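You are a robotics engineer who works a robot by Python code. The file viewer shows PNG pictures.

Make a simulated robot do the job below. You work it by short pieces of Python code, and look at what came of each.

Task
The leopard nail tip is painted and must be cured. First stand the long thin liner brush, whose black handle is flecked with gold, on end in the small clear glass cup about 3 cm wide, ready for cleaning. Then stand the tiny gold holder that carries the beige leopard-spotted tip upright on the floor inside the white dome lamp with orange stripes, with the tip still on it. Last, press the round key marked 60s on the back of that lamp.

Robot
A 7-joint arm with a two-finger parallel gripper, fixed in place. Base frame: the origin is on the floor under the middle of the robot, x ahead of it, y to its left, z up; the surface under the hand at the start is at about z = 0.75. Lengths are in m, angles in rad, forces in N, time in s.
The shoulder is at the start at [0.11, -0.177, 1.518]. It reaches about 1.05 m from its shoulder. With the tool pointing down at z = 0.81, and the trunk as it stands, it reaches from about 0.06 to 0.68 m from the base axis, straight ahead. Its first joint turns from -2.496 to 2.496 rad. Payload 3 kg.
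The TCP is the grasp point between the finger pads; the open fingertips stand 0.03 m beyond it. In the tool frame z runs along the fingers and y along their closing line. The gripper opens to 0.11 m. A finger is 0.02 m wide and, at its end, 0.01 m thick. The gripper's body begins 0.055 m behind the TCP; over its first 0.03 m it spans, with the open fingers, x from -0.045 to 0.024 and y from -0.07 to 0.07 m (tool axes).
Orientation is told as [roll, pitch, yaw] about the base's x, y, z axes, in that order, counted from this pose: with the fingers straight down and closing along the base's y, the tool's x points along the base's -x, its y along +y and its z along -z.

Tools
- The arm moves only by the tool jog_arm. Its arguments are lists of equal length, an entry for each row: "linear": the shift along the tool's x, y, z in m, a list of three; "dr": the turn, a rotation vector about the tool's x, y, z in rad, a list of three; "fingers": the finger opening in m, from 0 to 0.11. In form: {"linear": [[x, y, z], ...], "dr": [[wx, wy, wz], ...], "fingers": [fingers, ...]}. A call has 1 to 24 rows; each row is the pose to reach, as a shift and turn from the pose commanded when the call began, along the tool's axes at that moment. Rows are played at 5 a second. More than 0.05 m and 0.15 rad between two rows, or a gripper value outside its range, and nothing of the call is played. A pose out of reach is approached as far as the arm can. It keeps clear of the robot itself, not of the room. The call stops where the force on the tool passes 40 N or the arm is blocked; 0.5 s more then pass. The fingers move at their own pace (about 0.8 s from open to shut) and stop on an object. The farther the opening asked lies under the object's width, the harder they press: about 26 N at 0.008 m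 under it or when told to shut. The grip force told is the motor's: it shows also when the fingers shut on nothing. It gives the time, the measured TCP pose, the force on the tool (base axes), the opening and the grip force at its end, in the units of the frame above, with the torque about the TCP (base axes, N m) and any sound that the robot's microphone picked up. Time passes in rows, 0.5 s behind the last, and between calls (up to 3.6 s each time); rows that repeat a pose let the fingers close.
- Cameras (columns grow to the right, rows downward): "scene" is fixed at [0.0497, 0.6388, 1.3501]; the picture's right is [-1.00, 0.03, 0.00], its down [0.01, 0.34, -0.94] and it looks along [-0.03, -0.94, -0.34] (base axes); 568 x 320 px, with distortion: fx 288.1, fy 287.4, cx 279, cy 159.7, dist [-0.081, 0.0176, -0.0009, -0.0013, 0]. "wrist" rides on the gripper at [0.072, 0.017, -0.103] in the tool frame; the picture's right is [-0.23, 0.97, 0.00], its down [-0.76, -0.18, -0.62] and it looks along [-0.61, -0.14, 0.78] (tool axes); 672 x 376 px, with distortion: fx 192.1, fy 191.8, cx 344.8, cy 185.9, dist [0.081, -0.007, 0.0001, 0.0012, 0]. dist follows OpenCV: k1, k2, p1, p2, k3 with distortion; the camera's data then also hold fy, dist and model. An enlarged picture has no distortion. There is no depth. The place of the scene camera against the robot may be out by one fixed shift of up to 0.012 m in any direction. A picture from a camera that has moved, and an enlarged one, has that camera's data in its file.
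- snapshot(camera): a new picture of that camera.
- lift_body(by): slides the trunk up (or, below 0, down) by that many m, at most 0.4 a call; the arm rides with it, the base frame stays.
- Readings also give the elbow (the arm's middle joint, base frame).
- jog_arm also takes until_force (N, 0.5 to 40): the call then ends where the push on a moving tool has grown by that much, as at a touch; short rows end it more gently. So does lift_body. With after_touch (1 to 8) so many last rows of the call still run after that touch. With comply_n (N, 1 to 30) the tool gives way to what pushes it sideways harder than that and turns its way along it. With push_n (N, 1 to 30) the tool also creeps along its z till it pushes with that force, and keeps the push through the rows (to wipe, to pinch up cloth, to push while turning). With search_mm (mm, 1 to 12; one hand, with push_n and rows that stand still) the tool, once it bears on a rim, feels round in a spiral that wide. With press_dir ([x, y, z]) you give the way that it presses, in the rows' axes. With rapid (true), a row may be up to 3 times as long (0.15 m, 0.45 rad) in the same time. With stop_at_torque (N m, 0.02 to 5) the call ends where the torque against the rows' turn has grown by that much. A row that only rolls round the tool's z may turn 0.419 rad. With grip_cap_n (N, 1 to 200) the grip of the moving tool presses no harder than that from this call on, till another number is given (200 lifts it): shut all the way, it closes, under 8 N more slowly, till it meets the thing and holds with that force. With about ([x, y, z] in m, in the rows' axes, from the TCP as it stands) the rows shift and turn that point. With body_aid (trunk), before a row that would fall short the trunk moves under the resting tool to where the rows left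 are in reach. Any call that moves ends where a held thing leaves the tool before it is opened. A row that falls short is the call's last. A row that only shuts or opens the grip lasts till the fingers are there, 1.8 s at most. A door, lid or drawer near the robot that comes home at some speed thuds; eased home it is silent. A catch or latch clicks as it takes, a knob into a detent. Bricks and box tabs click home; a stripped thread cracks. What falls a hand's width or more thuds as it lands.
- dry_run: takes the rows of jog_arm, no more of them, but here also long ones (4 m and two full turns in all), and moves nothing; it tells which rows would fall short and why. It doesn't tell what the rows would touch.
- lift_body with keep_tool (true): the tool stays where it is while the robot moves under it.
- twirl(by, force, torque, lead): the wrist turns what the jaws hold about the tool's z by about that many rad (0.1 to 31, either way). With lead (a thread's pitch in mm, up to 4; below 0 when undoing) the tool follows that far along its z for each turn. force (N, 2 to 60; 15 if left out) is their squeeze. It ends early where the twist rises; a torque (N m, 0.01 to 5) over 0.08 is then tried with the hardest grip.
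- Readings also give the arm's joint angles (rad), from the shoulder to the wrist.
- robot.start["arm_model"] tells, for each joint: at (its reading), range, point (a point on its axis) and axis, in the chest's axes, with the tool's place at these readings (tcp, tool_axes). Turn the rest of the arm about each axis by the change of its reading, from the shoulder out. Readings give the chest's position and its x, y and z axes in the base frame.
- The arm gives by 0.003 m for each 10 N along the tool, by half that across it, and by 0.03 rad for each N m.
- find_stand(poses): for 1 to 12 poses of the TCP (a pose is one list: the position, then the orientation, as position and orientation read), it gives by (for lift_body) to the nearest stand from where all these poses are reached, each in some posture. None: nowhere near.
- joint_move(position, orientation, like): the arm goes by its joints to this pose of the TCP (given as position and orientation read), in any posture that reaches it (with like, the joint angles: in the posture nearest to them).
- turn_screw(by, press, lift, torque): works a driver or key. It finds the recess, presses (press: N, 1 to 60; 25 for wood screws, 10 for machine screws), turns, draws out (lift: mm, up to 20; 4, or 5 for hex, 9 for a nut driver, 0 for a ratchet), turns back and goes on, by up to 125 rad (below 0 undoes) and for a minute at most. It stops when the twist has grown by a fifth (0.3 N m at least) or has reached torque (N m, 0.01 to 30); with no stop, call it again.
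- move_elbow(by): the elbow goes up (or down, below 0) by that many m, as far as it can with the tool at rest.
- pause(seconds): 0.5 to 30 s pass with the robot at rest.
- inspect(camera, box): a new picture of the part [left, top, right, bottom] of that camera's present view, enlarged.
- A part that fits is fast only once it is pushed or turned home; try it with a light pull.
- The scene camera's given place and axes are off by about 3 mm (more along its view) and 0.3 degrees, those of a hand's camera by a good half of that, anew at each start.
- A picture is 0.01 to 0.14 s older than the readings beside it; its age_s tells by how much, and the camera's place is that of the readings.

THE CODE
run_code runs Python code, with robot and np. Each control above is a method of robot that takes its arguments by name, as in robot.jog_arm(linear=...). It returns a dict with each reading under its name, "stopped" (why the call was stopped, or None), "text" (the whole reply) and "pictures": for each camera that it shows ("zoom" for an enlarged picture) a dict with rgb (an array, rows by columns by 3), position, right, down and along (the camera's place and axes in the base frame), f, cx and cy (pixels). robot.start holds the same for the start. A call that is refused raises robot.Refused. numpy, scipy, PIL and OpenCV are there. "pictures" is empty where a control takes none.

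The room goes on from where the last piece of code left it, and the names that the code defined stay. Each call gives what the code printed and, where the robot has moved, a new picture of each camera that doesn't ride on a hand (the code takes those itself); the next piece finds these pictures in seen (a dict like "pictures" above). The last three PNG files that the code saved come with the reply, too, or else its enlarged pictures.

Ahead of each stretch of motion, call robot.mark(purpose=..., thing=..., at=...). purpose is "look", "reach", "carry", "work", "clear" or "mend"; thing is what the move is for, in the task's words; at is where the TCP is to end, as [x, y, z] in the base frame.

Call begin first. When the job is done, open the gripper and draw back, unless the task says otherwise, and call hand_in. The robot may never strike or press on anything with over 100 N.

Request:
begin()

```text
The code runs in /workdir/runs/start0.
time_s: 0.0
position: [0.3701, -0.6663, 1.0176]
orientation: [0.002, 0.001, 0.0]
contact_force: [0.6, 0.6, 0.0]
moment: [0.0, -0.01, 0.0]
finger_gap: 0.1099
gripper_force: 0.0
joint angles: [0.463, 0.216, 0.602, 0.307, 1.004, -0.688, -0.827]
elbow: [0.2232, -0.5043, 1.2208]
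trunk travel left (down, up): [-0.825, 0.065]
chest position: [0.0014, -0.0041, 1.4325]
chest axes: [[1.0, 0.0002, -0.0009], [-0.0002, 1.0, 0.0029], [0.0009, -0.0029, 1.0]]
at 0 s; pictures: scene
```

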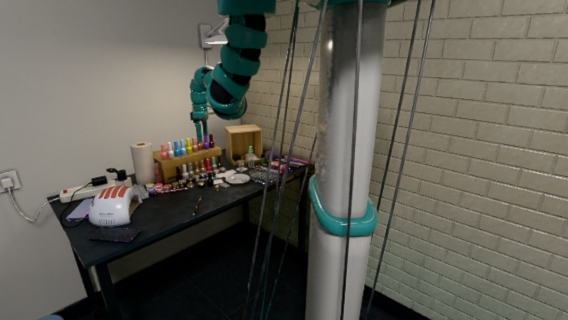

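```python
from PIL import Image
import json
print({k:v for k,v in robot.start.items() if k not in('pictures','text')})
def save(p,name,scale=1):
    im=Image.fromarray(np.asarray(p['rgb']).astype(np.uint8))
    if scale!=1: im=im.resize((int(im.width*scale),int(im.height*scale)),Image.LANCZOS)
    im.save(name)
w=robot.snapshot(camera='wrist')
print({k:v for k,v in w['pictures']['wrist'].items() if k!='rgb'})
save(w['pictures']['wrist'],'w0.png',2)
z=robot.inspect(camera='scene',box=[40,110,200,260])
print({k:v for k,v in z['pictures']['zoom'].items() if k!='rgb'}, z['pictures']['zoom']['rgb'].shape)
save(z['pictures']['zoom'],'z0.png')
z=robot.inspect(camera='scene',box=[160,110,320,230])
save(z['pictures']['zoom'],'z1.png')
```

```text
{'stopped': None, 'time_s': 0.0, 'position': [0.3701, -0.6663, 1.0176], 'orientation': [0.002, 0.001, 0.0], 'contact_force': [0.6, 0.6, 0.0], 'moment': [0.0, -0.01, 0.0], 'finger_gap': 0.1099, 'gripper_force': 0.0, 'joint angles': [0.463, 0.216, 0.602, 0.307, 1.004, -0.688, -0.827], 'elbow': [0.2232, -0.5043, 1.2208], 'trunk travel left (down, up)': [-0.825, 0.065], 'chest position': [0.0014, -0.0041, 1.4325], 'chest axes': [[1.0, 0.0002, -0.0009], [-0.0002, 1.0, 0.0029], [0.0009, -0.0029, 1.0]], 'arm_model': {'at': [0.46216, 0.21677, 0.60196, 0.307, 1.00287, -0.68766, -0.82781], 'range': [[-2.46091, 2.46091], [-0.41888, 0.64577], [-0.62832, 0.62832], [-0.29671, 0.64577], [-2.86234, 2.86234], [-0.68068, 0.68068], [-3.00197, 3.00197]], 'point': [[0.1086, -0.1728, 0.0857], [0.1458, -0.1918, -0.1219], [0.1939, -0.2572, -0.2163], [0.2228, -0.501, -0.2124], [0.2616, -0.5431, -0.1813], [0.3681, -0.6591, -0.2157], [0.3682, -0.6594, -0.2757]], 'axis': [[0.0009, -0.0029, -1.0], [-1.3378, -2.6852, 0.0066], [-1.4239, 0.7064, -1.2139], [-2.6654, -0.268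, 2.9705], [0.596, -0.6464, 0.4764], [-2.2085, -2.0304, 0.0078], [0.001, -0.0049, -1.0]], 'slides': [False, False, False, False, False, False, False], 'tcp': [0.3683, -0.66, -0.4107], 'tool_axes': [[-1.0, -0.0005, -0.001], [-0.0005, 1.0, -0.0049], [0.001, -0.0049, -1.0]]}}
{'position': array([ 0.298 , -0.6496,  1.121 ]), 'right': array([0.2258, 0.9742, 0.0018]), 'down': array([ 0.7617, -0.1775,  0.6232]), 'along': array([ 0.6074, -0.1393, -0.7821]), 'f': 192.1, 'cx': 344.8, 'cy': 185.9, 'fy': 191.8, 'dist': array([ 0.081 , -0.007 ,  0.0001,  0.0012,  0.    ]), 'model': 'radial', 'age_s': 0.031}
{'position': array([0.0497, 0.6388, 1.3501]), 'right': array([-0.9995,  0.0302,  0.    ]), 'down': array([ 0.0102,  0.3385, -0.9409]), 'along': array([-0.0284, -0.9405, -0.3387]), 'f': 577.6, 'cx': 617.4, 'cy': 104.6, 'age_s': 0.117} (319, 568, 3)
at 0 s; pictures: w0.png, z0.png, z1.png
```

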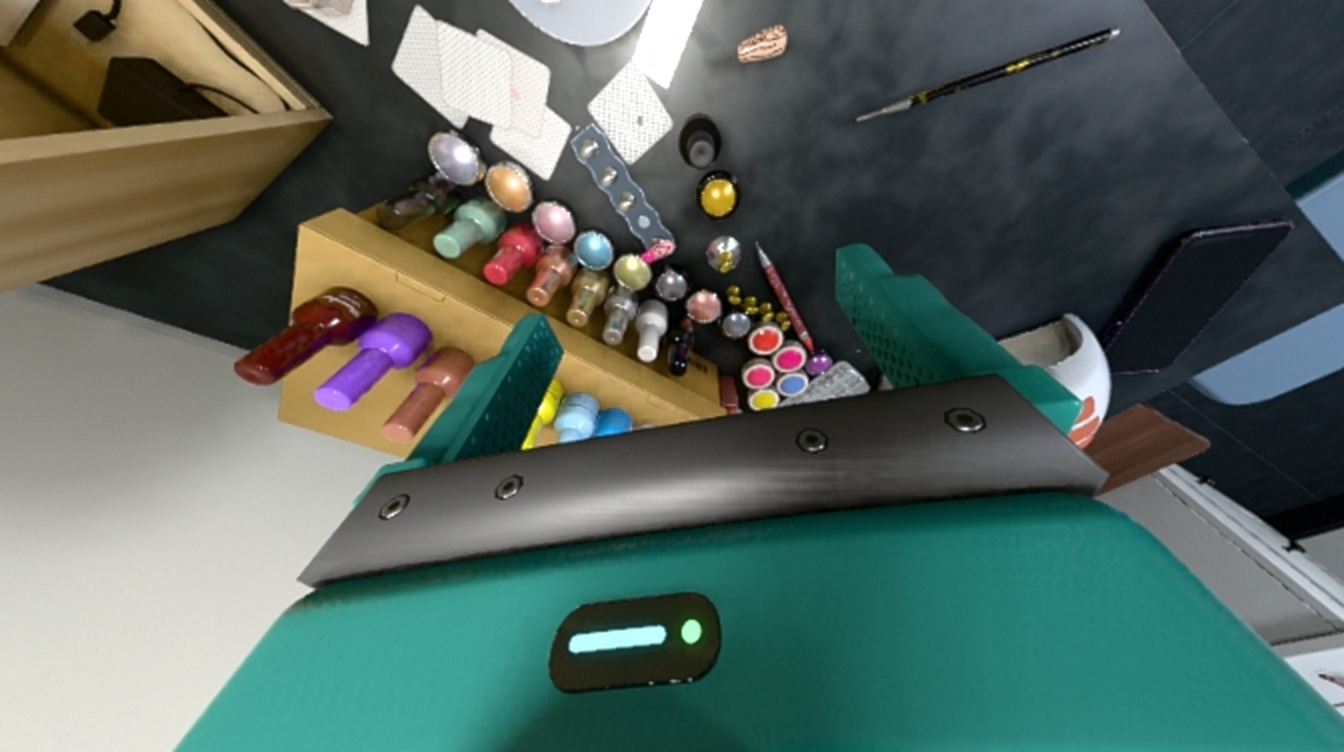

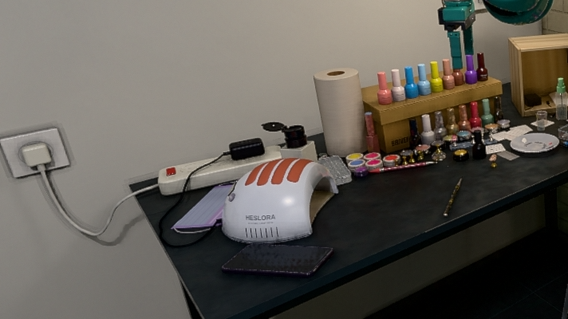

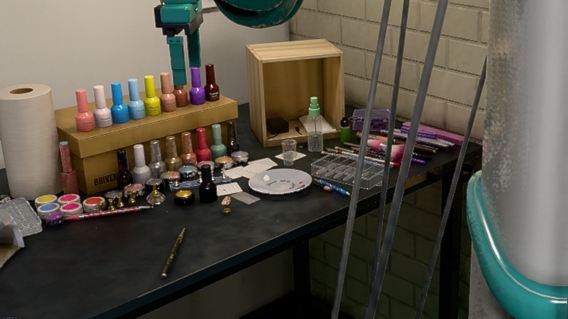

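```python
Z={}
def zoom(cam,box,name,scale=2):
    z=robot.inspect(camera=cam,box=box)['pictures']['zoom']
    Z[name]=z
    save(z,name+'.png',scale)
    print(name,z['rgb'].shape,z['f'],z['cx'],z['cy'])
    return z
zoom('scene',[185,150,280,204],'s_mid')
zoom('scene',[70,175,165,229],'s_lamp')
zoom('scene',[165,170,260,224],'s_br')
```

```text
s_mid (319, 568, 3) 1679.5 557.6 57.1
s_lamp (319, 568, 3) 1591.6 1205.1 -84.5
s_br (319, 568, 3) 1665.8 673.5 -59.9
at 0 s; pictures: s_mid.png, s_lamp.png, s_br.png
```

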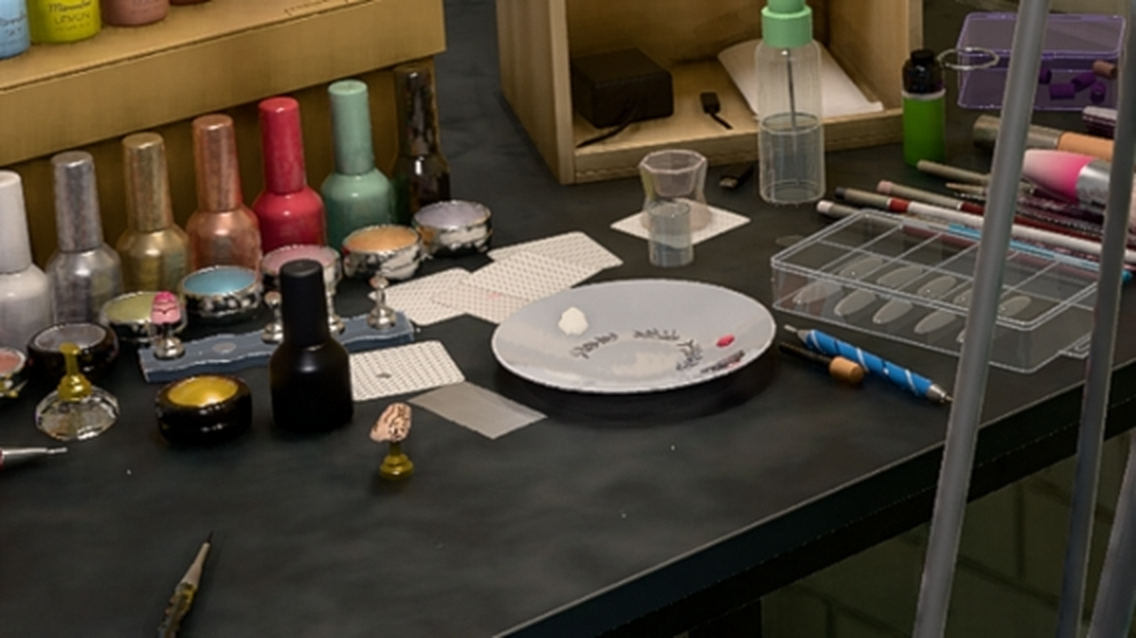

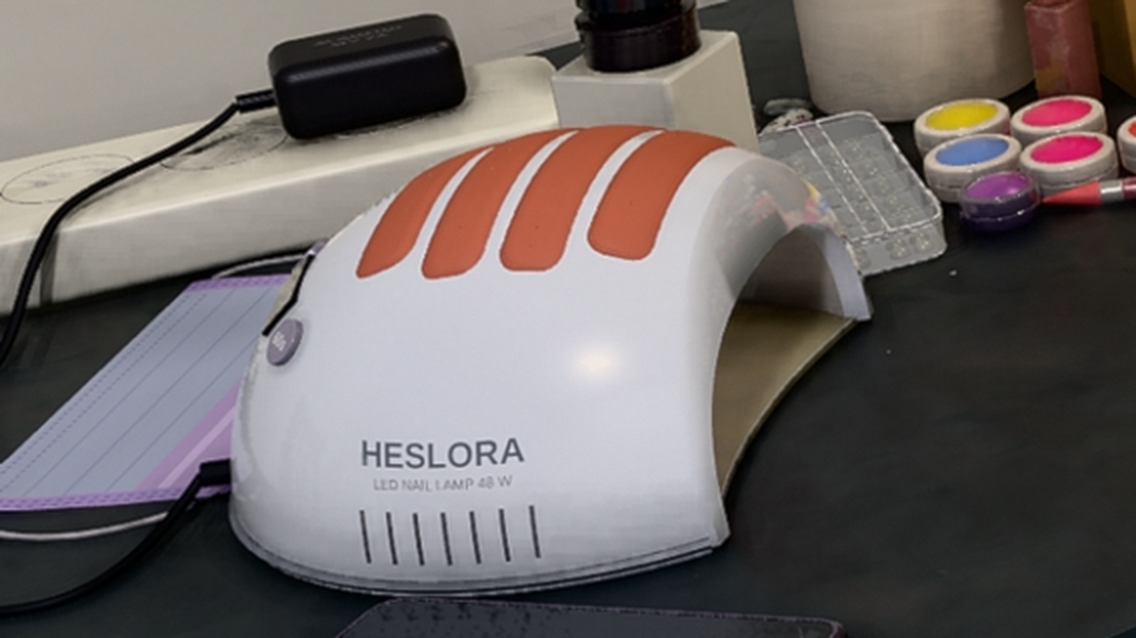

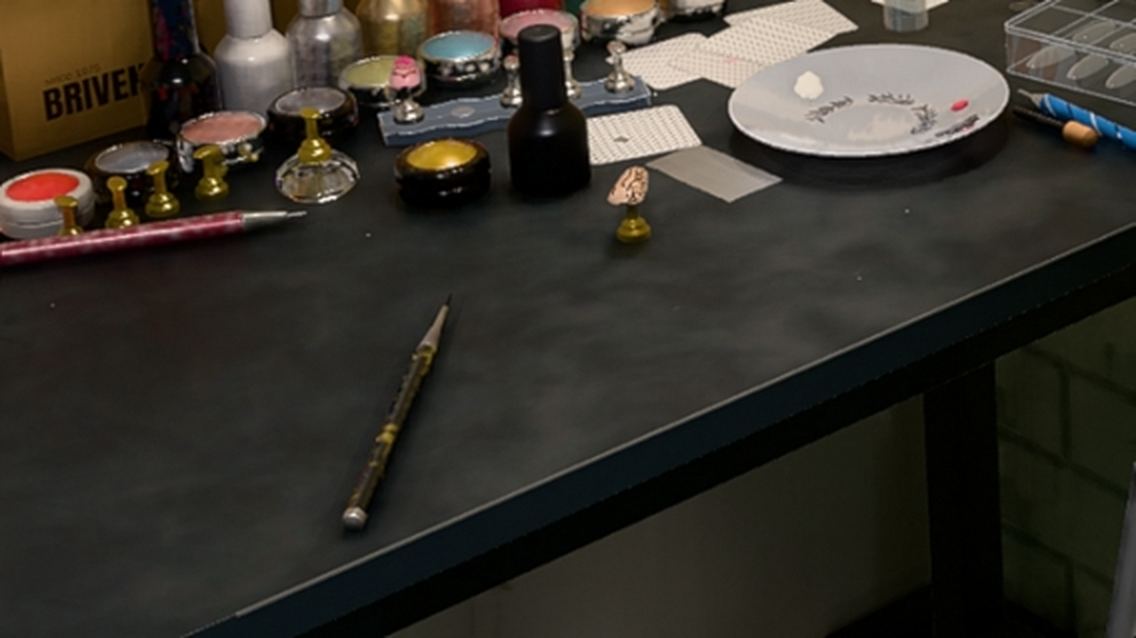

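```python
zoom('wrist',[326,0,438,63],'w_tip')
zoom('wrist',[415,0,575,90],'w_br')
zoom('wrist',[100,0,260,90],'w_cup')
```

```text
w_tip (378, 672, 3) 1203.4 114.5 1106.0
w_br (378, 672, 3) 836.0 -260.7 757.1
w_cup (378, 672, 3) 835.3 990.6 755.4
at 0 s; pictures: w_tip.png, w_br.png, w_cup.png
```

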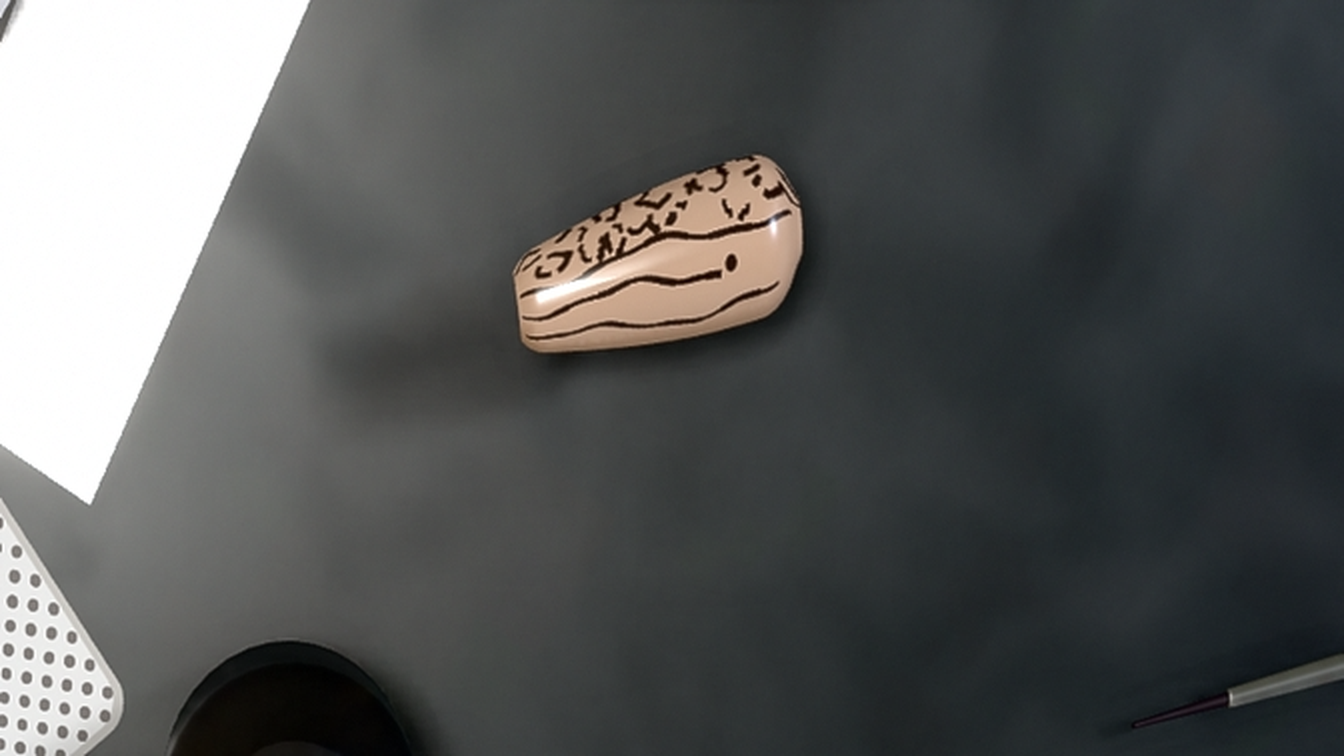

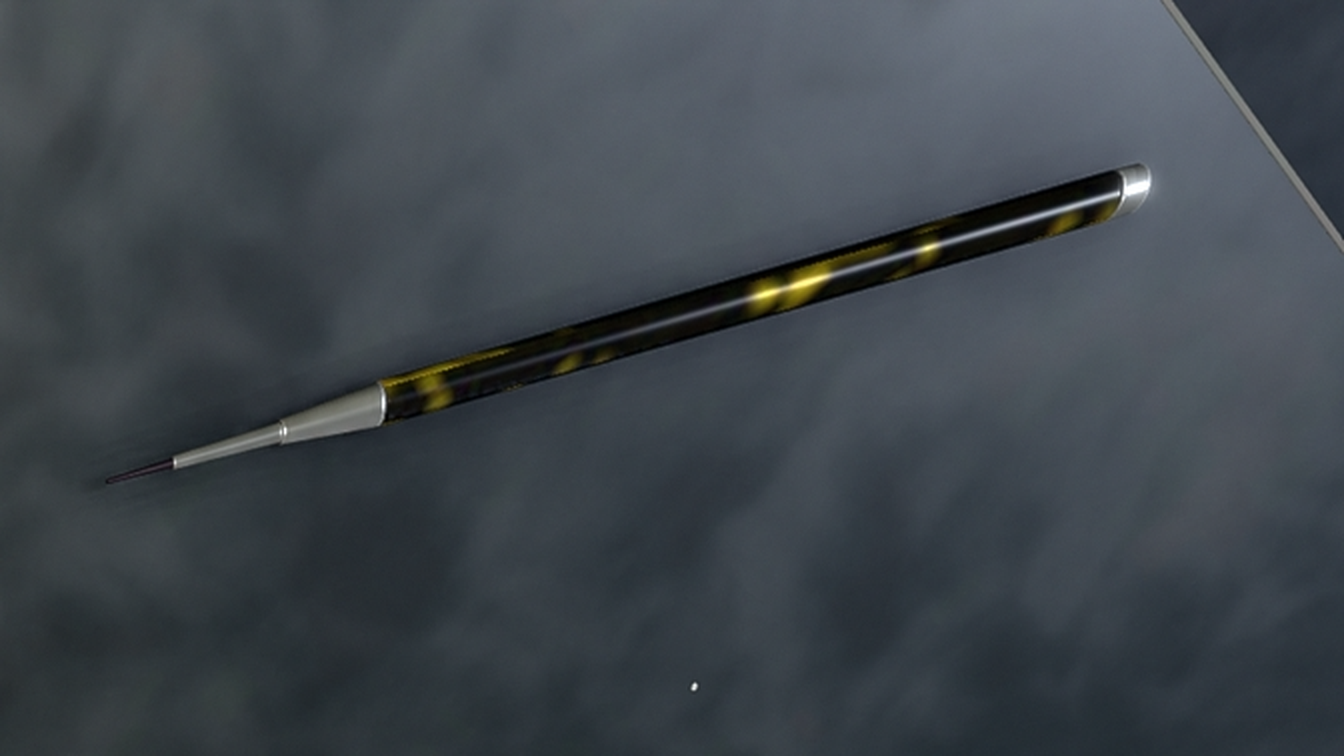

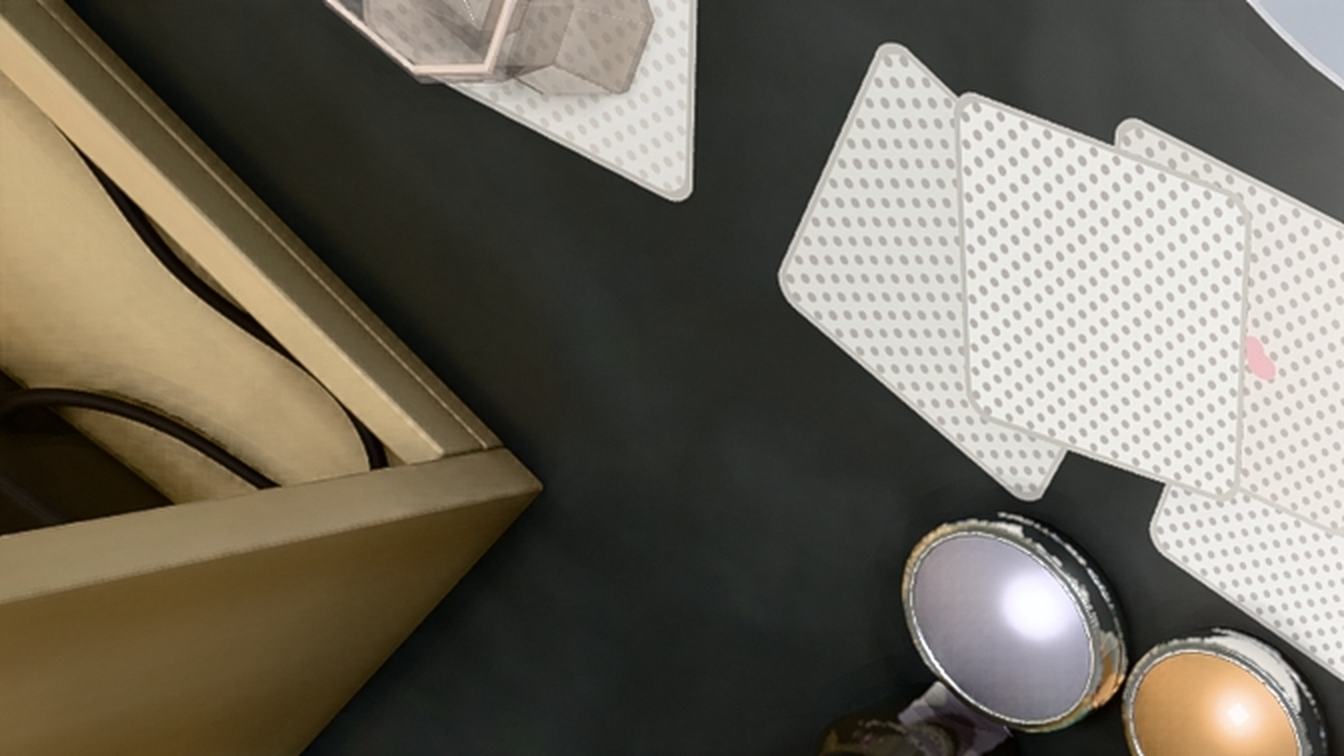

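```python
import cv2
from scipy.spatial.transform import Rotation as Rot
def ray(p,u,v,s=1):
    u=(u+0.5)/s-0.5; v=(v+0.5)/s-0.5
    if 'dist' in p and p.get('dist') is not None:
        K=np.array([[p['f'],0,p['cx']],[0,p.get('fy',p['f']),p['cy']],[0,0,1]])
        x,y=cv2.undistortPointsIter(np.array([[[u,v]]],float),K,np.array(p['dist'],float),None,None,(3,100,1e-9))[0,0]
    else:
        x=(u-p['cx'])/p['f']; y=(v-p['cy'])/p.get('fy',p['f'])
    d=np.array(p['along'])+x*np.array(p['right'])+y*np.array(p['down'])
    return np.array(p['position'],float),d/np.linalg.norm(d)
def onz(r,z):
    o,d=r; return o+d*(z-o[2])/d[2]
def tri(*rs):
    A=np.zeros((3,3));b=np.zeros(3)
    for o,d in rs:
        M=np.eye(3)-np.outer(d,d);A+=M;b+=M@o
    P=np.linalg.solve(A,b)
    return P,[float(np.linalg.norm(np.cross(P-o,d))) for o,d in rs]
def proj(p,P,s=1):
    q=np.array(P)-np.array(p['position'])
    x,y,zz=q@np.array(p['right']),q@np.array(p['down']),q@np.array(p['along'])
    x/=zz;y/=zz
    if 'dist' in p and p.get('dist') is not None:
        k1,k2,p1,p2,k3=p['dist'];r2=x*x+y*y;k=1+k1*r2+k2*r2*r2+k3*r2**3
        x,y=x*k+2*p1*x*y+p2*(r2+2*x*x),y*k+p1*(r2+2*y*y)+2*p2*x*y
    return np.array([(p['f']*x+p['cx']+0.5)*s-0.5,(p.get('fy',p['f'])*y+p['cy']+0.5)*s-0.5])
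np.set_printoptions(precision=4,suppress=True)
R=lambda n,u,v:ray(Z[n],u,v,2)
print('brush tip',tri(R('w_br',106,482),R('s_br',450,294)))
print('brush ferrule',tri(R('w_br',383,403),R('s_br',426,350)))
print('brush end',tri(R('w_br',1142,186),R('s_br',354,519)))
print('nail',tri(R('w_tip',660,255),R('s_br',629,186)))
print('wipe corner',tri(R('w_tip',91,503),R('s_br',648,164)))
print('cup pad corner',tri(R('w_cup',686,200),R('s_mid',611,225)))
print('crate corner',tri(R('w_cup',541,487),R('s_mid',563,184)))
print('pink spot',tri(R('w_cup',1259,358),R('s_mid',494,295)))
zoom('scene',[228,154,252,178],'s_cup')
zoom('scene',[208,179,228,194],'s_tip')
zoom('scene',[84,188,104,212],'s_key')
```

```text
brush tip (array([ 0.3666, -0.5447,  0.7557]), [0.0008208321202461204, 0.0008208321202460367])
brush ferrule (array([ 0.3649, -0.4959,  0.7569]), [0.0010322349439290184, 0.0010322349439288682])
brush end (array([ 0.3615, -0.3729,  0.7568]), [0.0012009386400347658, 0.001200938640034556])
nail (array([ 0.305 , -0.6015,  0.7747]), [0.0006058534171995887, 0.0006058534171995116])
wipe corner (array([ 0.312 , -0.6708,  0.7527]), [0.0021313079469668663, 0.00213130794696676])
cup pad corner (array([ 0.2485, -0.8688,  0.7529]), [0.0016890666790976524, 0.0016890666790975444])
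crate corner (array([ 0.2789, -0.9255,  0.7526]), [0.0020444746195215475, 0.0020444746195214594])
pink spot (array([ 0.2918, -0.7826,  0.7537]), [0.0013638235328452687, 0.0013638235328451902])
s_cup (319, 568, 3) 3810.2 800.7 76.1
s_tip (319, 568, 3) 4084.6 1152.5 -223.5
s_key (319, 568, 3) 3633.9 2693.0 -369.1
at 0 s; pictures: s_cup.png, s_tip.png, s_key.png
```

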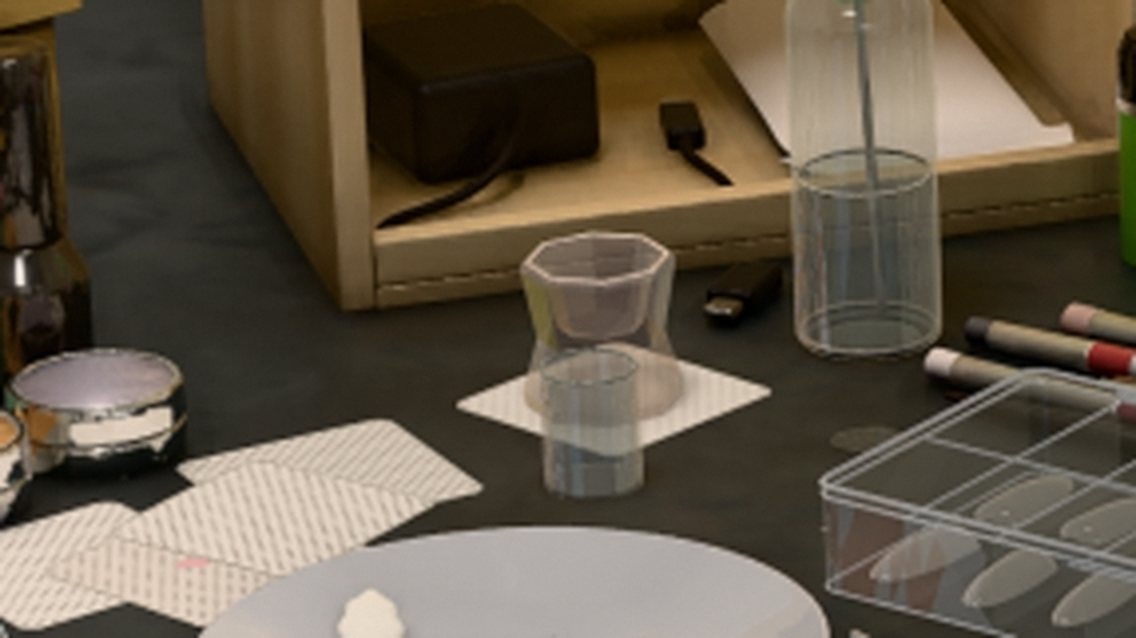

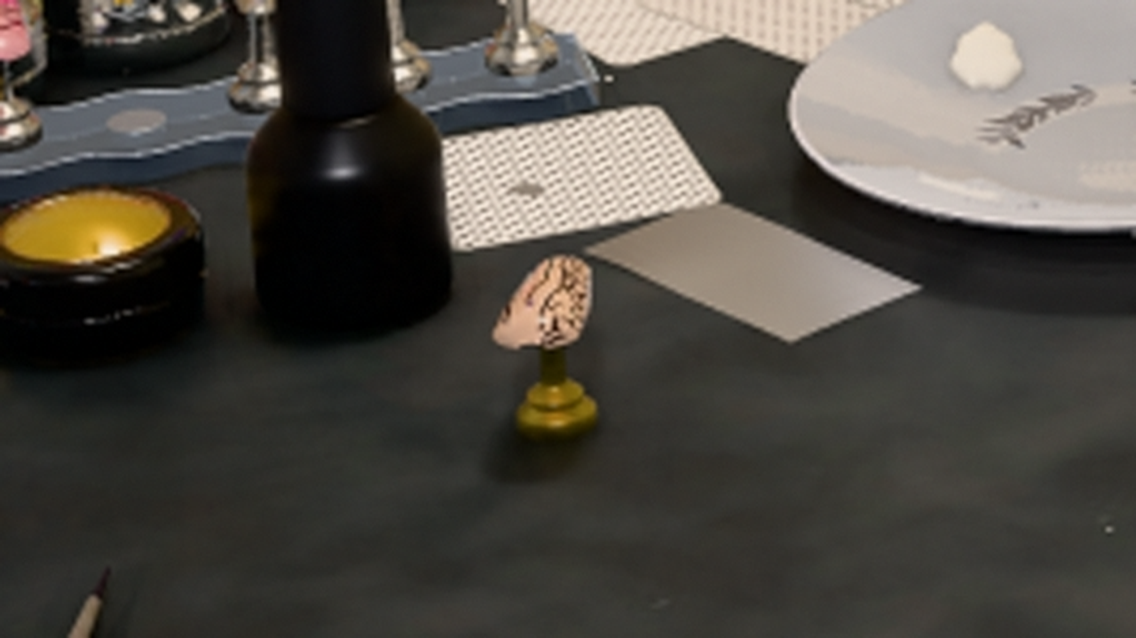

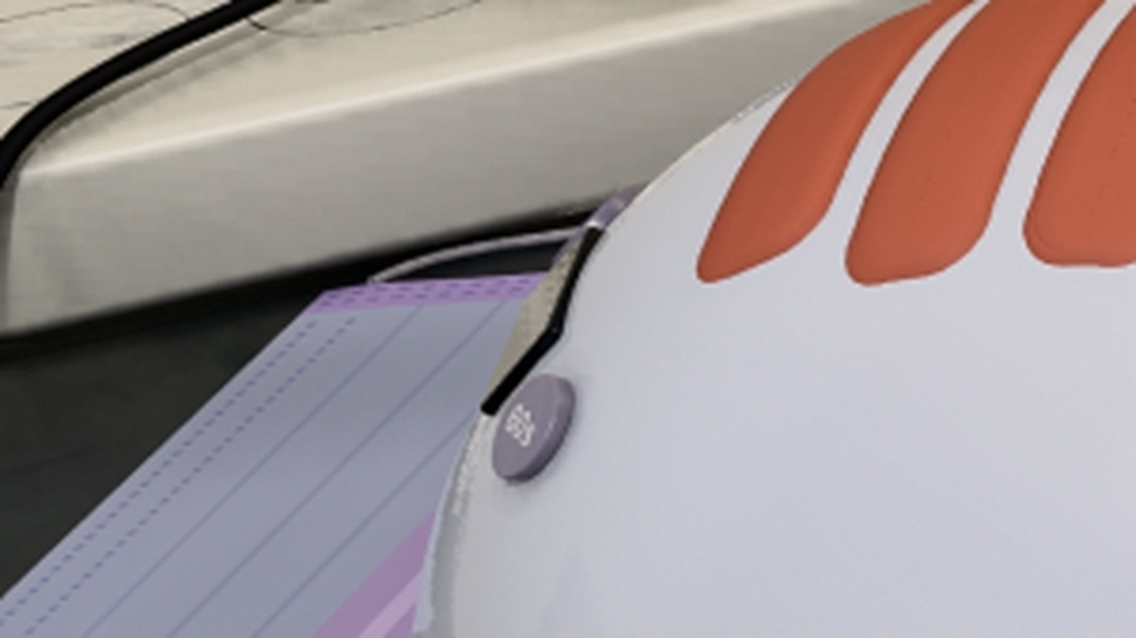

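```python
TZ=0.752
for n,(u,v) in dict(cupbase=(604,392),cupL=(524,392),cupR=(684,392),cap=(594,478),spray=(868,330),crateL=(345,308)).items():
    print(n,onz(R('s_cup',u,v),TZ+0.001))
cb=onz(R('s_cup',604,392),TZ+0.001)
def ony(r,y):
    o,d=r; return o+d*(y-o[1])/d[1]
for n,(u,v) in dict(top=(598,258),topL=(522,262),topR=(674,262),inbot=(600,322),inbL=(560,322),inbR=(640,322)).items():
    print(n,ony(R('s_cup',u,v),cb[1]))
hb=onz(R('s_tip',557,422),TZ); print('holder base',hb)
for n,(u,v) in dict(L=(516,415),Rr=(598,415),step=(555,392),stemb=(553,382),stemt=(552,350),sl=(541,365),sr=(565,365)).items():
    print(n,ony(R('s_tip',u,v),hb[1]))
for n,(u,v) in dict(nearcorner=(722,545),farcorner=(868,318),back=(232,520),side=(450,592),floorfar=(850,320)).items():
    print(n,onz(R('s_lamp',u,v),TZ))
for n,(u,v) in dict(e1=(240,612),e2=(1130,228)).items():
    print(n,onz(R('s_br',u,v),TZ))
zoom('wrist',[470,130,590,230],'w_lamp')
zoom('scene',[116,184,152,222],'s_open')
zoom('scene',[190,90,320,200],'s_crate')
```

```text
cupbase [ 0.2164 -0.8754  0.753 ]
cupL [ 0.2334 -0.8759  0.753 ]
cupR [ 0.1994 -0.8749  0.753 ]
cap [ 0.214 -0.827  0.753]
spray [ 0.1625 -0.9103  0.753 ]
crateL [ 0.2777 -0.9272  0.753 ]
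top [ 0.2163 -0.8754  0.7835]
topL [ 0.2324 -0.8754  0.7827]
topR [ 0.2003 -0.8754  0.7824]
inbot [ 0.2165 -0.8754  0.769 ]
inbL [ 0.225  -0.8754  0.7691]
inbR [ 0.2081 -0.8754  0.7689]
holder base [ 0.3041 -0.6031  0.752 ]
L [ 0.3108 -0.6031  0.7534]
Rr [ 0.2972 -0.6031  0.7532]
step [ 0.304  -0.6031  0.7575]
stemb [ 0.3042 -0.6031  0.7594]
stemt [ 0.304  -0.6031  0.7652]
sl [ 0.306  -0.6031  0.7625]
sr [ 0.302  -0.6031  0.7625]
nearcorner [ 0.5983 -0.3196  0.752 ]
farcorner [ 0.6169 -0.481   0.752 ]
back [ 0.7754 -0.3407  0.752 ]
side [ 0.6756 -0.2934  0.752 ]
floorfar [ 0.6232 -0.4796  0.752 ]
e1 [ 0.3855 -0.3224  0.752 ]
e2 [ 0.1016 -0.6034  0.752 ]
w_lamp (378, 672, 3) 750.9 -335.2 210.9
s_open (319, 568, 3) 2320.7 1477.3 -199.5
s_crate (319, 568, 3) 825.5 353.5 202.1
at 0 s; pictures: w_lamp.png, s_open.png, s_crate.png
```

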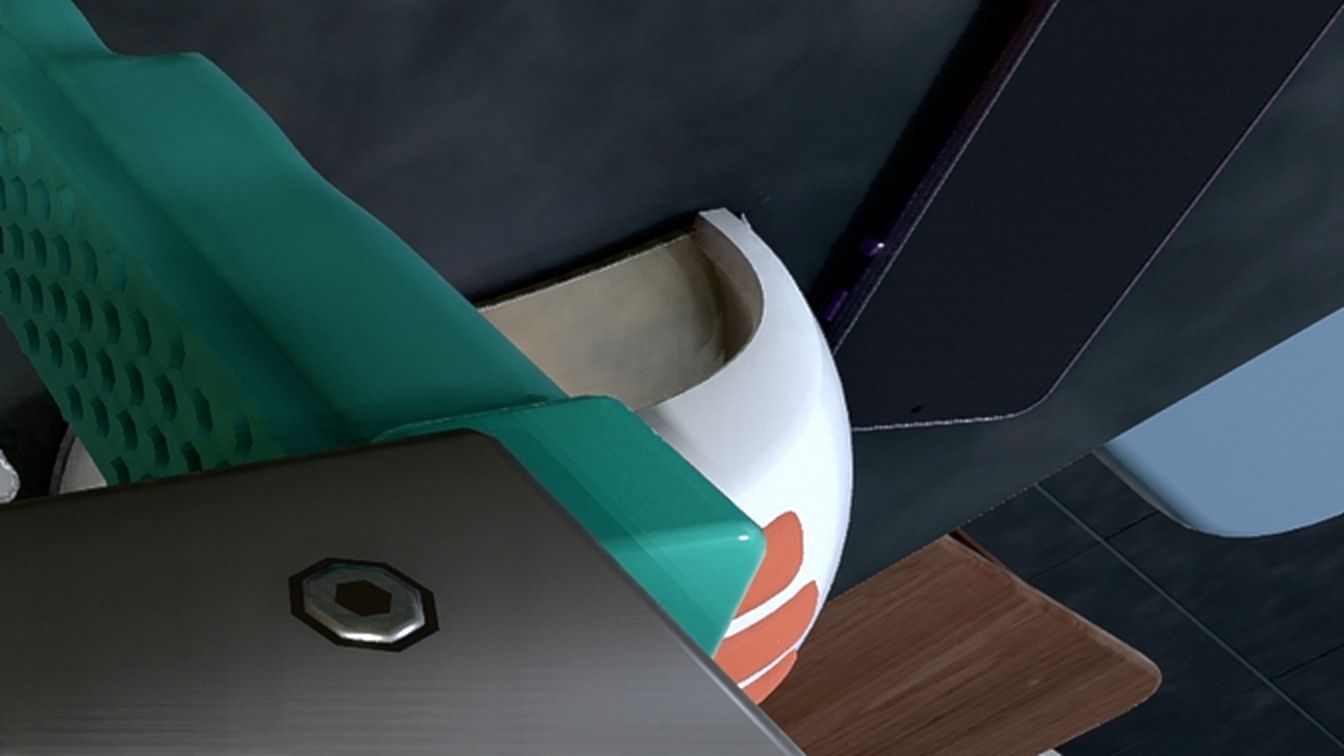

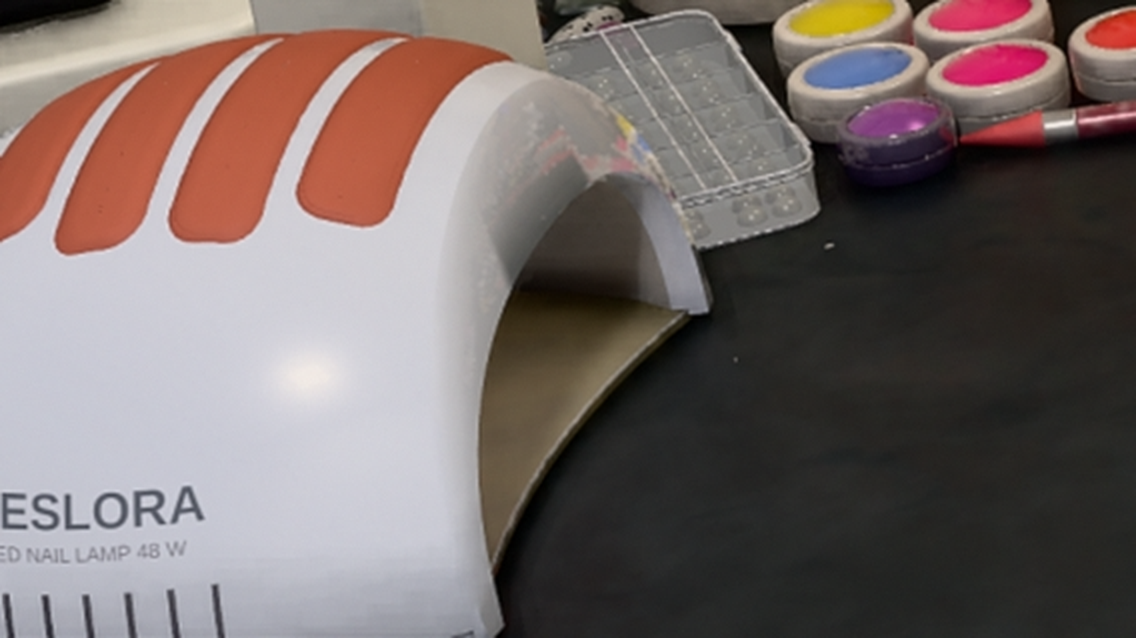

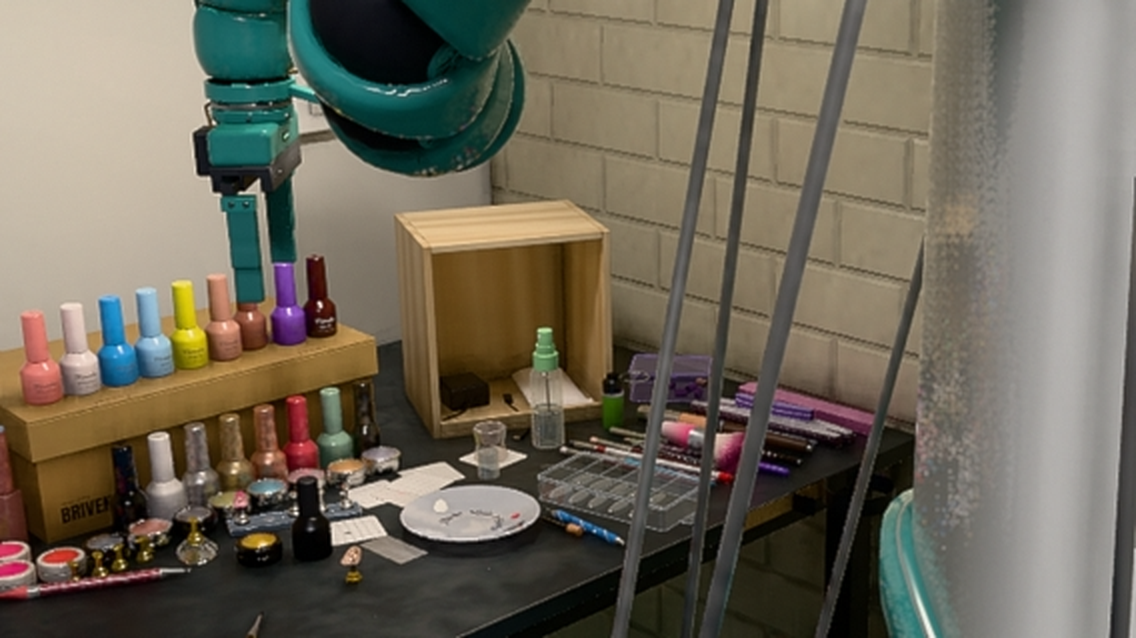

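```python
zoom('wrist',[535,5,571,26],'w_end')
zoom('scene',[186,208,204,219],'s_end')
zoom('wrist',[130,0,186,30],'w_cup2')
cl=onz(R('s_crate',436,438),TZ); cr=onz(R('s_crate',612,415),TZ)
print(cl,cr, ony(R('s_crate',431,250),cl[1]), ony(R('s_crate',609,232),cr[1]))
print('spray top',ony(R('s_crate',545,329),-0.9103))
bb=onz(R('s_tip',354,295),TZ);print('black',bb,ony(R('s_mid',302,266),bb[1]))
print('plate',[onz(R('s_mid',*p),0.768) for p in [(492,340),(776,330),(634,280),(634,392)]])
for p in [(385,381),(385,424),(800,268),(810,313),(1115,171),(1120,219)]:
    print(p,onz(R('w_br',*p),0.7563))
for p in [(516,272),(525,348),(760,155),(780,308),(802,240),(518,310)]:
    print('nail',p,onz(R('w_tip',*p),0.7735))
```

```text
w_end (378, 672, 3) 3225.1 -2797.5 2764.1
s_end (319, 568, 3) 4084.6 1485.6 -612.8
w_cup2 (378, 672, 3) 2503.7 2549.8 2216.8
[ 0.2774 -0.9308  0.752 ] [ 0.1009 -0.9931  0.752 ] [ 0.2714 -0.9308  0.9477] [ 0.1    -0.9931  0.9491]
spray top [ 0.162  -0.9103  0.8727]
black [ 0.3477 -0.6544  0.752 ] [ 0.3467 -0.6544  0.8217]
plate [array([ 0.2784, -0.6989,  0.768 ]), array([ 0.1567, -0.7061,  0.768 ]), array([ 0.2242, -0.7645,  0.768 ]), array([ 0.2116, -0.643 ,  0.768 ])]
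(385, 381) [ 0.3626 -0.4954  0.7563]
(385, 424) [ 0.3695 -0.4947  0.7563]
(800, 268) [ 0.3618 -0.4263  0.7563]
(810, 313) [ 0.3692 -0.4229  0.7563]
(1115, 171) [ 0.3595 -0.3773  0.7563]
(1120, 219) [ 0.3669 -0.3741  0.7563]
nail (516, 272) [ 0.3035 -0.6172  0.7735]
nail (525, 348) [ 0.3104 -0.6172  0.7735]
nail (760, 155) [ 0.2996 -0.5895  0.7735]
nail (780, 308) [ 0.3134 -0.5885  0.7735]
nail (802, 240) [ 0.3079 -0.5856  0.7735]
nail (518, 310) [ 0.3068 -0.6175  0.7735]
at 0 s; pictures: w_end.png, s_end.png, w_cup2.png
```

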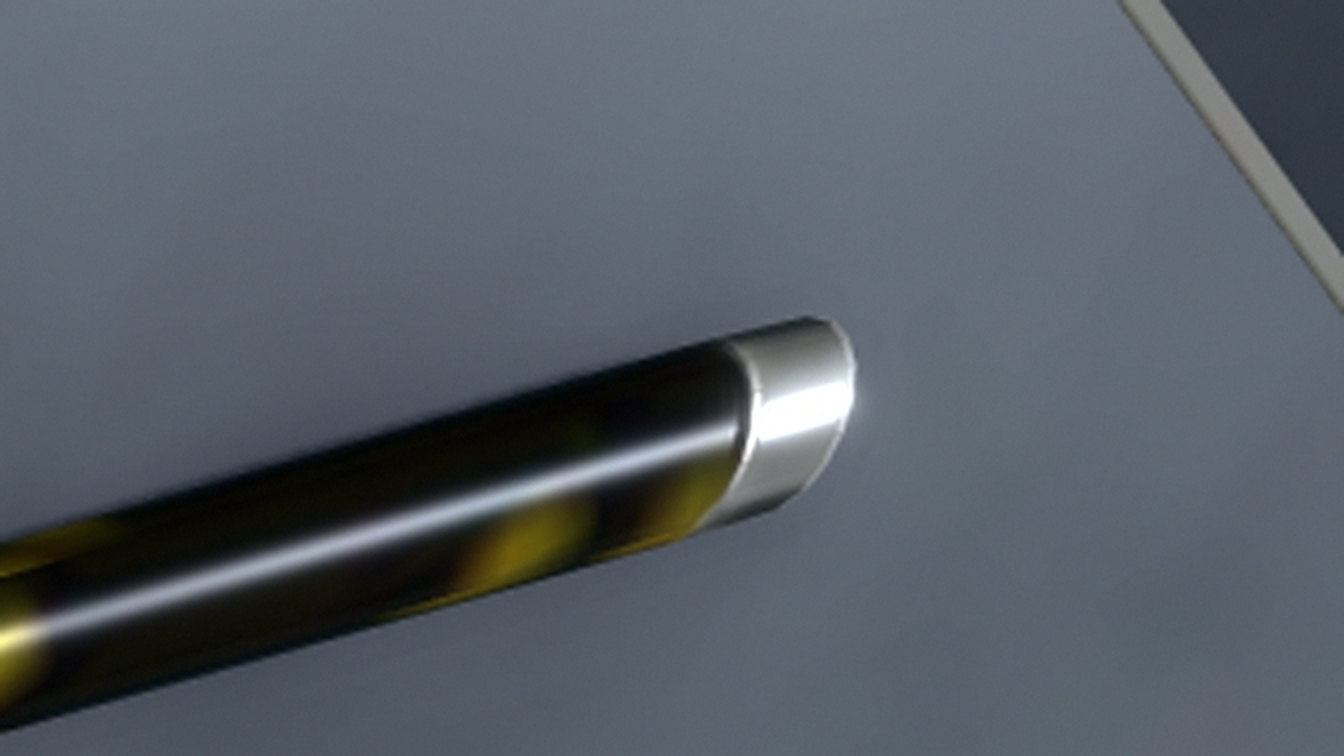

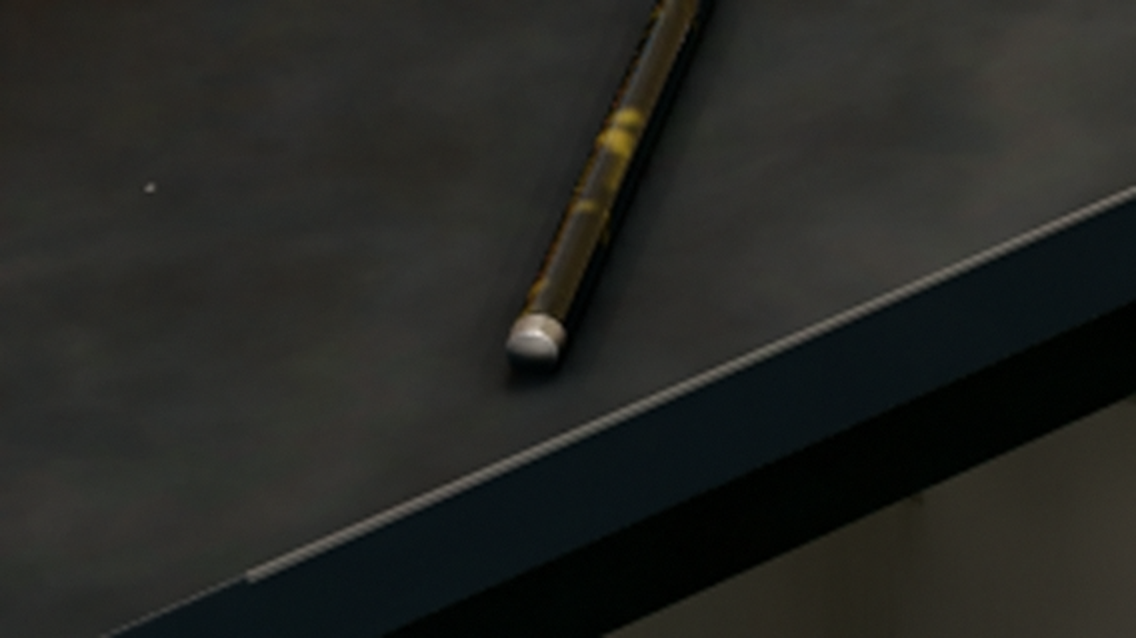

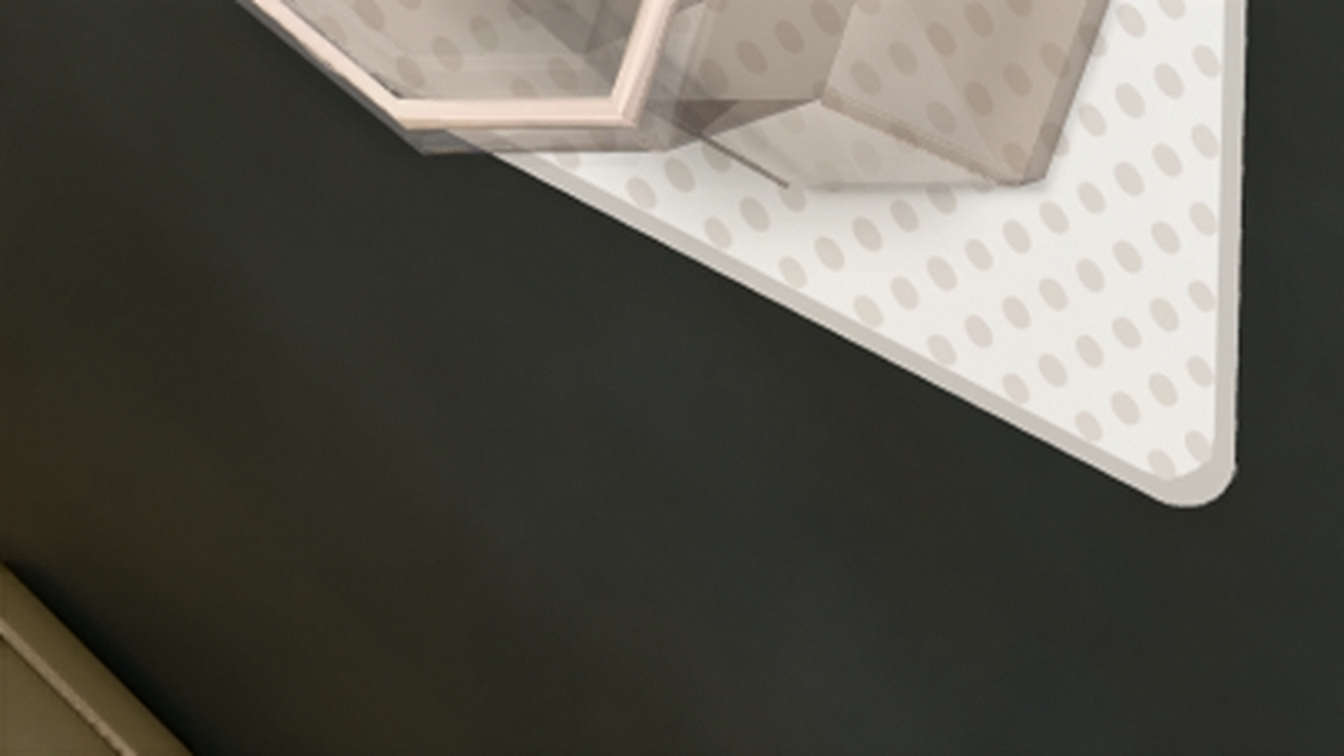

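```python
from scipy.optimize import least_squares
from scipy.spatial.transform import Slerp
AM=robot.start['arm_model']
R0=np.diag([-1.,1,-1])
def o2R(o): return Rot.from_euler('xyz',o).as_matrix()@R0
def R2o(Rm): return Rot.from_matrix(Rm@R0.T).as_euler('xyz')
def frame(zd,xd):
    z=np.array(zd,float);z/=np.linalg.norm(z);x=np.array(xd,float);x=x-z*(x@z);x/=np.linalg.norm(x)
    return np.column_stack([x,np.cross(z,x),z])
def pitched(head_deg,pitch_deg,camup=True):
    h=np.radians(head_deg);p=np.radians(pitch_deg)
    d=np.array([np.cos(h),np.sin(h),0])
    z=d*np.cos(p)+np.array([0,0,-np.sin(p)]); x=d*np.sin(p)+np.array([0,0,np.cos(p)])
    return frame(z,x if camup else -x)
last=robot.start
def fk(q,ch=None):
    ch=np.array(last['chest position']) if ch is None else ch
    C=np.array(last['chest axes']).T
    Rm=np.eye(3);t=np.zeros(3);pts=[]
    for i in range(7):
        p=np.array(AM['point'][i]);a=np.array(AM['axis'][i])
        pts.append(ch+C@(Rm@p+t))
        Ri=Rot.from_rotvec(a*(q[i]-AM['at'][i])).as_matrix()
        t=Rm@(p-Ri@p)+t;Rm=Rm@Ri
    return ch+C@(Rm@np.array(AM['tcp'])+t), C@Rm@np.array(AM['tool_axes']).T, np.array(pts)
print(fk(last['joint angles']))
rg=np.array(AM['range'])
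def ik(P,Rm,q0,ch=None):
    q0=np.clip(q0,rg[:,0]+1e-3,rg[:,1]-1e-3)
    def f(q):
        p,r,_=fk(q,ch); return np.r_[(p-P)*10,Rot.from_matrix(r@Rm.T).as_rotvec(),0.003*(q-q0)*np.array([1,3,2,4,1,3,1])]
    s=least_squares(f,q0,bounds=(rg[:,0],rg[:,1]))
    return s.x,np.linalg.norm(s.fun[:6])
def cur():
    return np.array(last['position']),o2R(last['orientation'])
def rows(poses,base=None):
    P0,Rr=cur() if base is None else base
    return [list(map(float,Rr.T@(np.array(P)-P0))) for P,_ in poses],[list(map(float,Rot.from_matrix(Rr.T@Rm).as_rotvec())) for _,Rm in poses]
def path(keys,ds=0.04,da=0.12,start=None):
    out=[];Pa,Ra=cur() if start is None else start
    for Pb,Rb in keys:
        Pb=np.array(Pb,float);rv=Rot.from_matrix(Ra.T@Rb).as_rotvec()
        n=int(max(1,np.ceil(np.linalg.norm(Pb-Pa)/ds),np.ceil(np.linalg.norm(rv)/da)))
        for k in range(1,n+1): out.append((Pa+(Pb-Pa)*k/n,Ra@Rot.from_rotvec(rv*k/n).as_matrix()))
        Pa,Ra=Pb,Rb
    return out
def sim(keys,q=None,start=None):
    q=np.array(last['joint angles']) if q is None else q
    st=start
    for k in keys:
        worst=0
        for P,Rm in path([k],start=st):
            q,e=ik(P,Rm,q);worst=max(worst,e)
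        st=(np.array(k[0]),k[1]);pts=fk(q)[2]
        print(np.round(k[0],3),'q',np.round(q,2),'err %.3f'%worst,'elbow',np.round(pts[3],2),'wr',np.round(pts[5],2))
    return q
print('option 2')
keys=[((0.364,-0.46,0.86),pitched(-90,90)),((0.364,-0.46,0.783),pitched(-90,90)),((0.364,-0.46,0.9),pitched(-90,90)),((0.25,-0.78,0.93),pitched(-110,0)),((0.226,-0.85,0.87),pitched(-110,0)),((0.3,-0.55,0.87),pitched(-90,27)),((0.304,-0.58,0.775),pitched(-90,27)),((0.5,-0.43,0.79),pitched(7,27)),((0.65,-0.39,0.78),pitched(7,27))]
sim(keys)
```

```text
(array([ 0.3685, -0.6624,  1.0186]), array([[-1.    ,  0.0005, -0.002 ],
       [ 0.0005,  1.    ,  0.0004],
       [ 0.002 ,  0.0004, -1.    ]]), array([[ 0.1101, -0.1771,  1.5176],
       [ 0.1471, -0.1955,  1.3099],
       [ 0.1949, -0.2606,  1.2151],
       [ 0.2236, -0.5044,  1.218 ],
       [ 0.2625, -0.5467,  1.2488],
       [ 0.3689, -0.6625,  1.2136],
       [ 0.3688, -0.6625,  1.1536]]))
option 2
[ 0.364 -0.46   0.86 ] q [ 0.42  0.02  0.6   0.51  1.27 -0.59 -1.55] err 0.000 elbow [ 0.16 -0.46  1.12] wr [ 0.36 -0.46  1.06]
[ 0.364 -0.46   0.783] q [ 0.31 -0.02  0.52  0.44  1.03 -0.54 -1.7 ] err 0.000 elbow [ 0.17 -0.43  1.07] wr [ 0.36 -0.46  0.98]
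[ 0.364 -0.46   0.9  ] q [ 0.48  0.05  0.63  0.53  1.38 -0.62 -1.49] err 0.000 elbow [ 0.16 -0.48  1.14] wr [ 0.36 -0.46  1.1 ]
[ 0.25 -0.78  0.93] q [ 0.92  0.18 -0.05  0.01 -2.07 -0.44 -0.54] err 0.041 elbow [ 0.28 -0.43  1.07] wr [ 0.31 -0.59  0.94]
[ 0.226 -0.85   0.87 ] q [ 1.08  0.19  0.01 -0.04 -2.47 -0.32 -0.22] err 0.509 elbow [ 0.22 -0.47  1.08] wr [ 0.23 -0.64  0.94]
[ 0.3  -0.55  0.87] q [ 2.09  0.06 -0.5  -0.3  -2.86 -0.66 -0.87] err 0.299 elbow [ 0.14 -0.42  1.09] wr [ 0.31 -0.38  0.96]
[ 0.304 -0.58   0.775] q [ 1.68  0.06 -0.35 -0.15 -2.82 -0.53 -0.63] err 0.000 elbow [ 0.19 -0.39  1.05] wr [ 0.3  -0.41  0.86]
[ 0.5  -0.43  0.79] q [-0.71 -0.13  0.37 -0.12 -2.86 -0.52  1.06] err 0.048 elbow [ 0.26 -0.3   1.01] wr [ 0.33 -0.45  0.88]
[ 0.65 -0.39  0.78] q [-0.46  0.    0.31 -0.01 -2.86 -0.28  0.53] err 0.383 elbow [ 0.32 -0.26  1.01] wr [ 0.47 -0.34  0.88]
at 0 s; pictures: none, as the robot has not moved
```

```python
def dry(keys,ds=0.12,da=0.4):
    ps=path(keys,ds,da); l,d=rows(ps)
    print(len(ps),'rows')
    try:
        r=robot.dry_run(linear=l,dr=d,fingers=[0.03]*len(l)); print(r['text']); return r
    except robot.Refused as e: print('refused',e)
r=dry(keys[:5])
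print(r.keys())
def pose6(P,Rm): return list(map(float,P))+list(map(float,R2o(Rm)))
print(robot.find_stand(poses=[pose6(*k) for k in keys])['text'])
r=dry([keys[i] for i in (2,4,5,6,7,8)],ds=0.2,da=0.5)
```

```text
12 rows
would fall short: row 12 (row 12: the arm can't take that pose from this posture; short by 0.019 m and 0.0 rad; the last pose is in reach with the trunk moved by -0.05 m; with body_aid the robot looks for a place from which the rows are in reach)
dict_keys(['stopped', 'text', 'would fall short', 'pictures'])
code8:11: UserWarning: Gimbal lock detected. Setting third angle to zero since it is not possible to uniquely determine all angles.
  print(robot.find_stand(poses=[pose6(*k) for k in keys])['text'])
by: -0.1
16 rows
would fall short: row 8, 10, 11, 12, 13, 14, 15, 16 (row 8: the arm can't take that pose from this posture; short by 0.012 m and 0.052 rad; another posture of the arm reaches the last pose; with body_aid the robot looks for a place from which the rows are in reach)
at 0 s; pictures: scene
```

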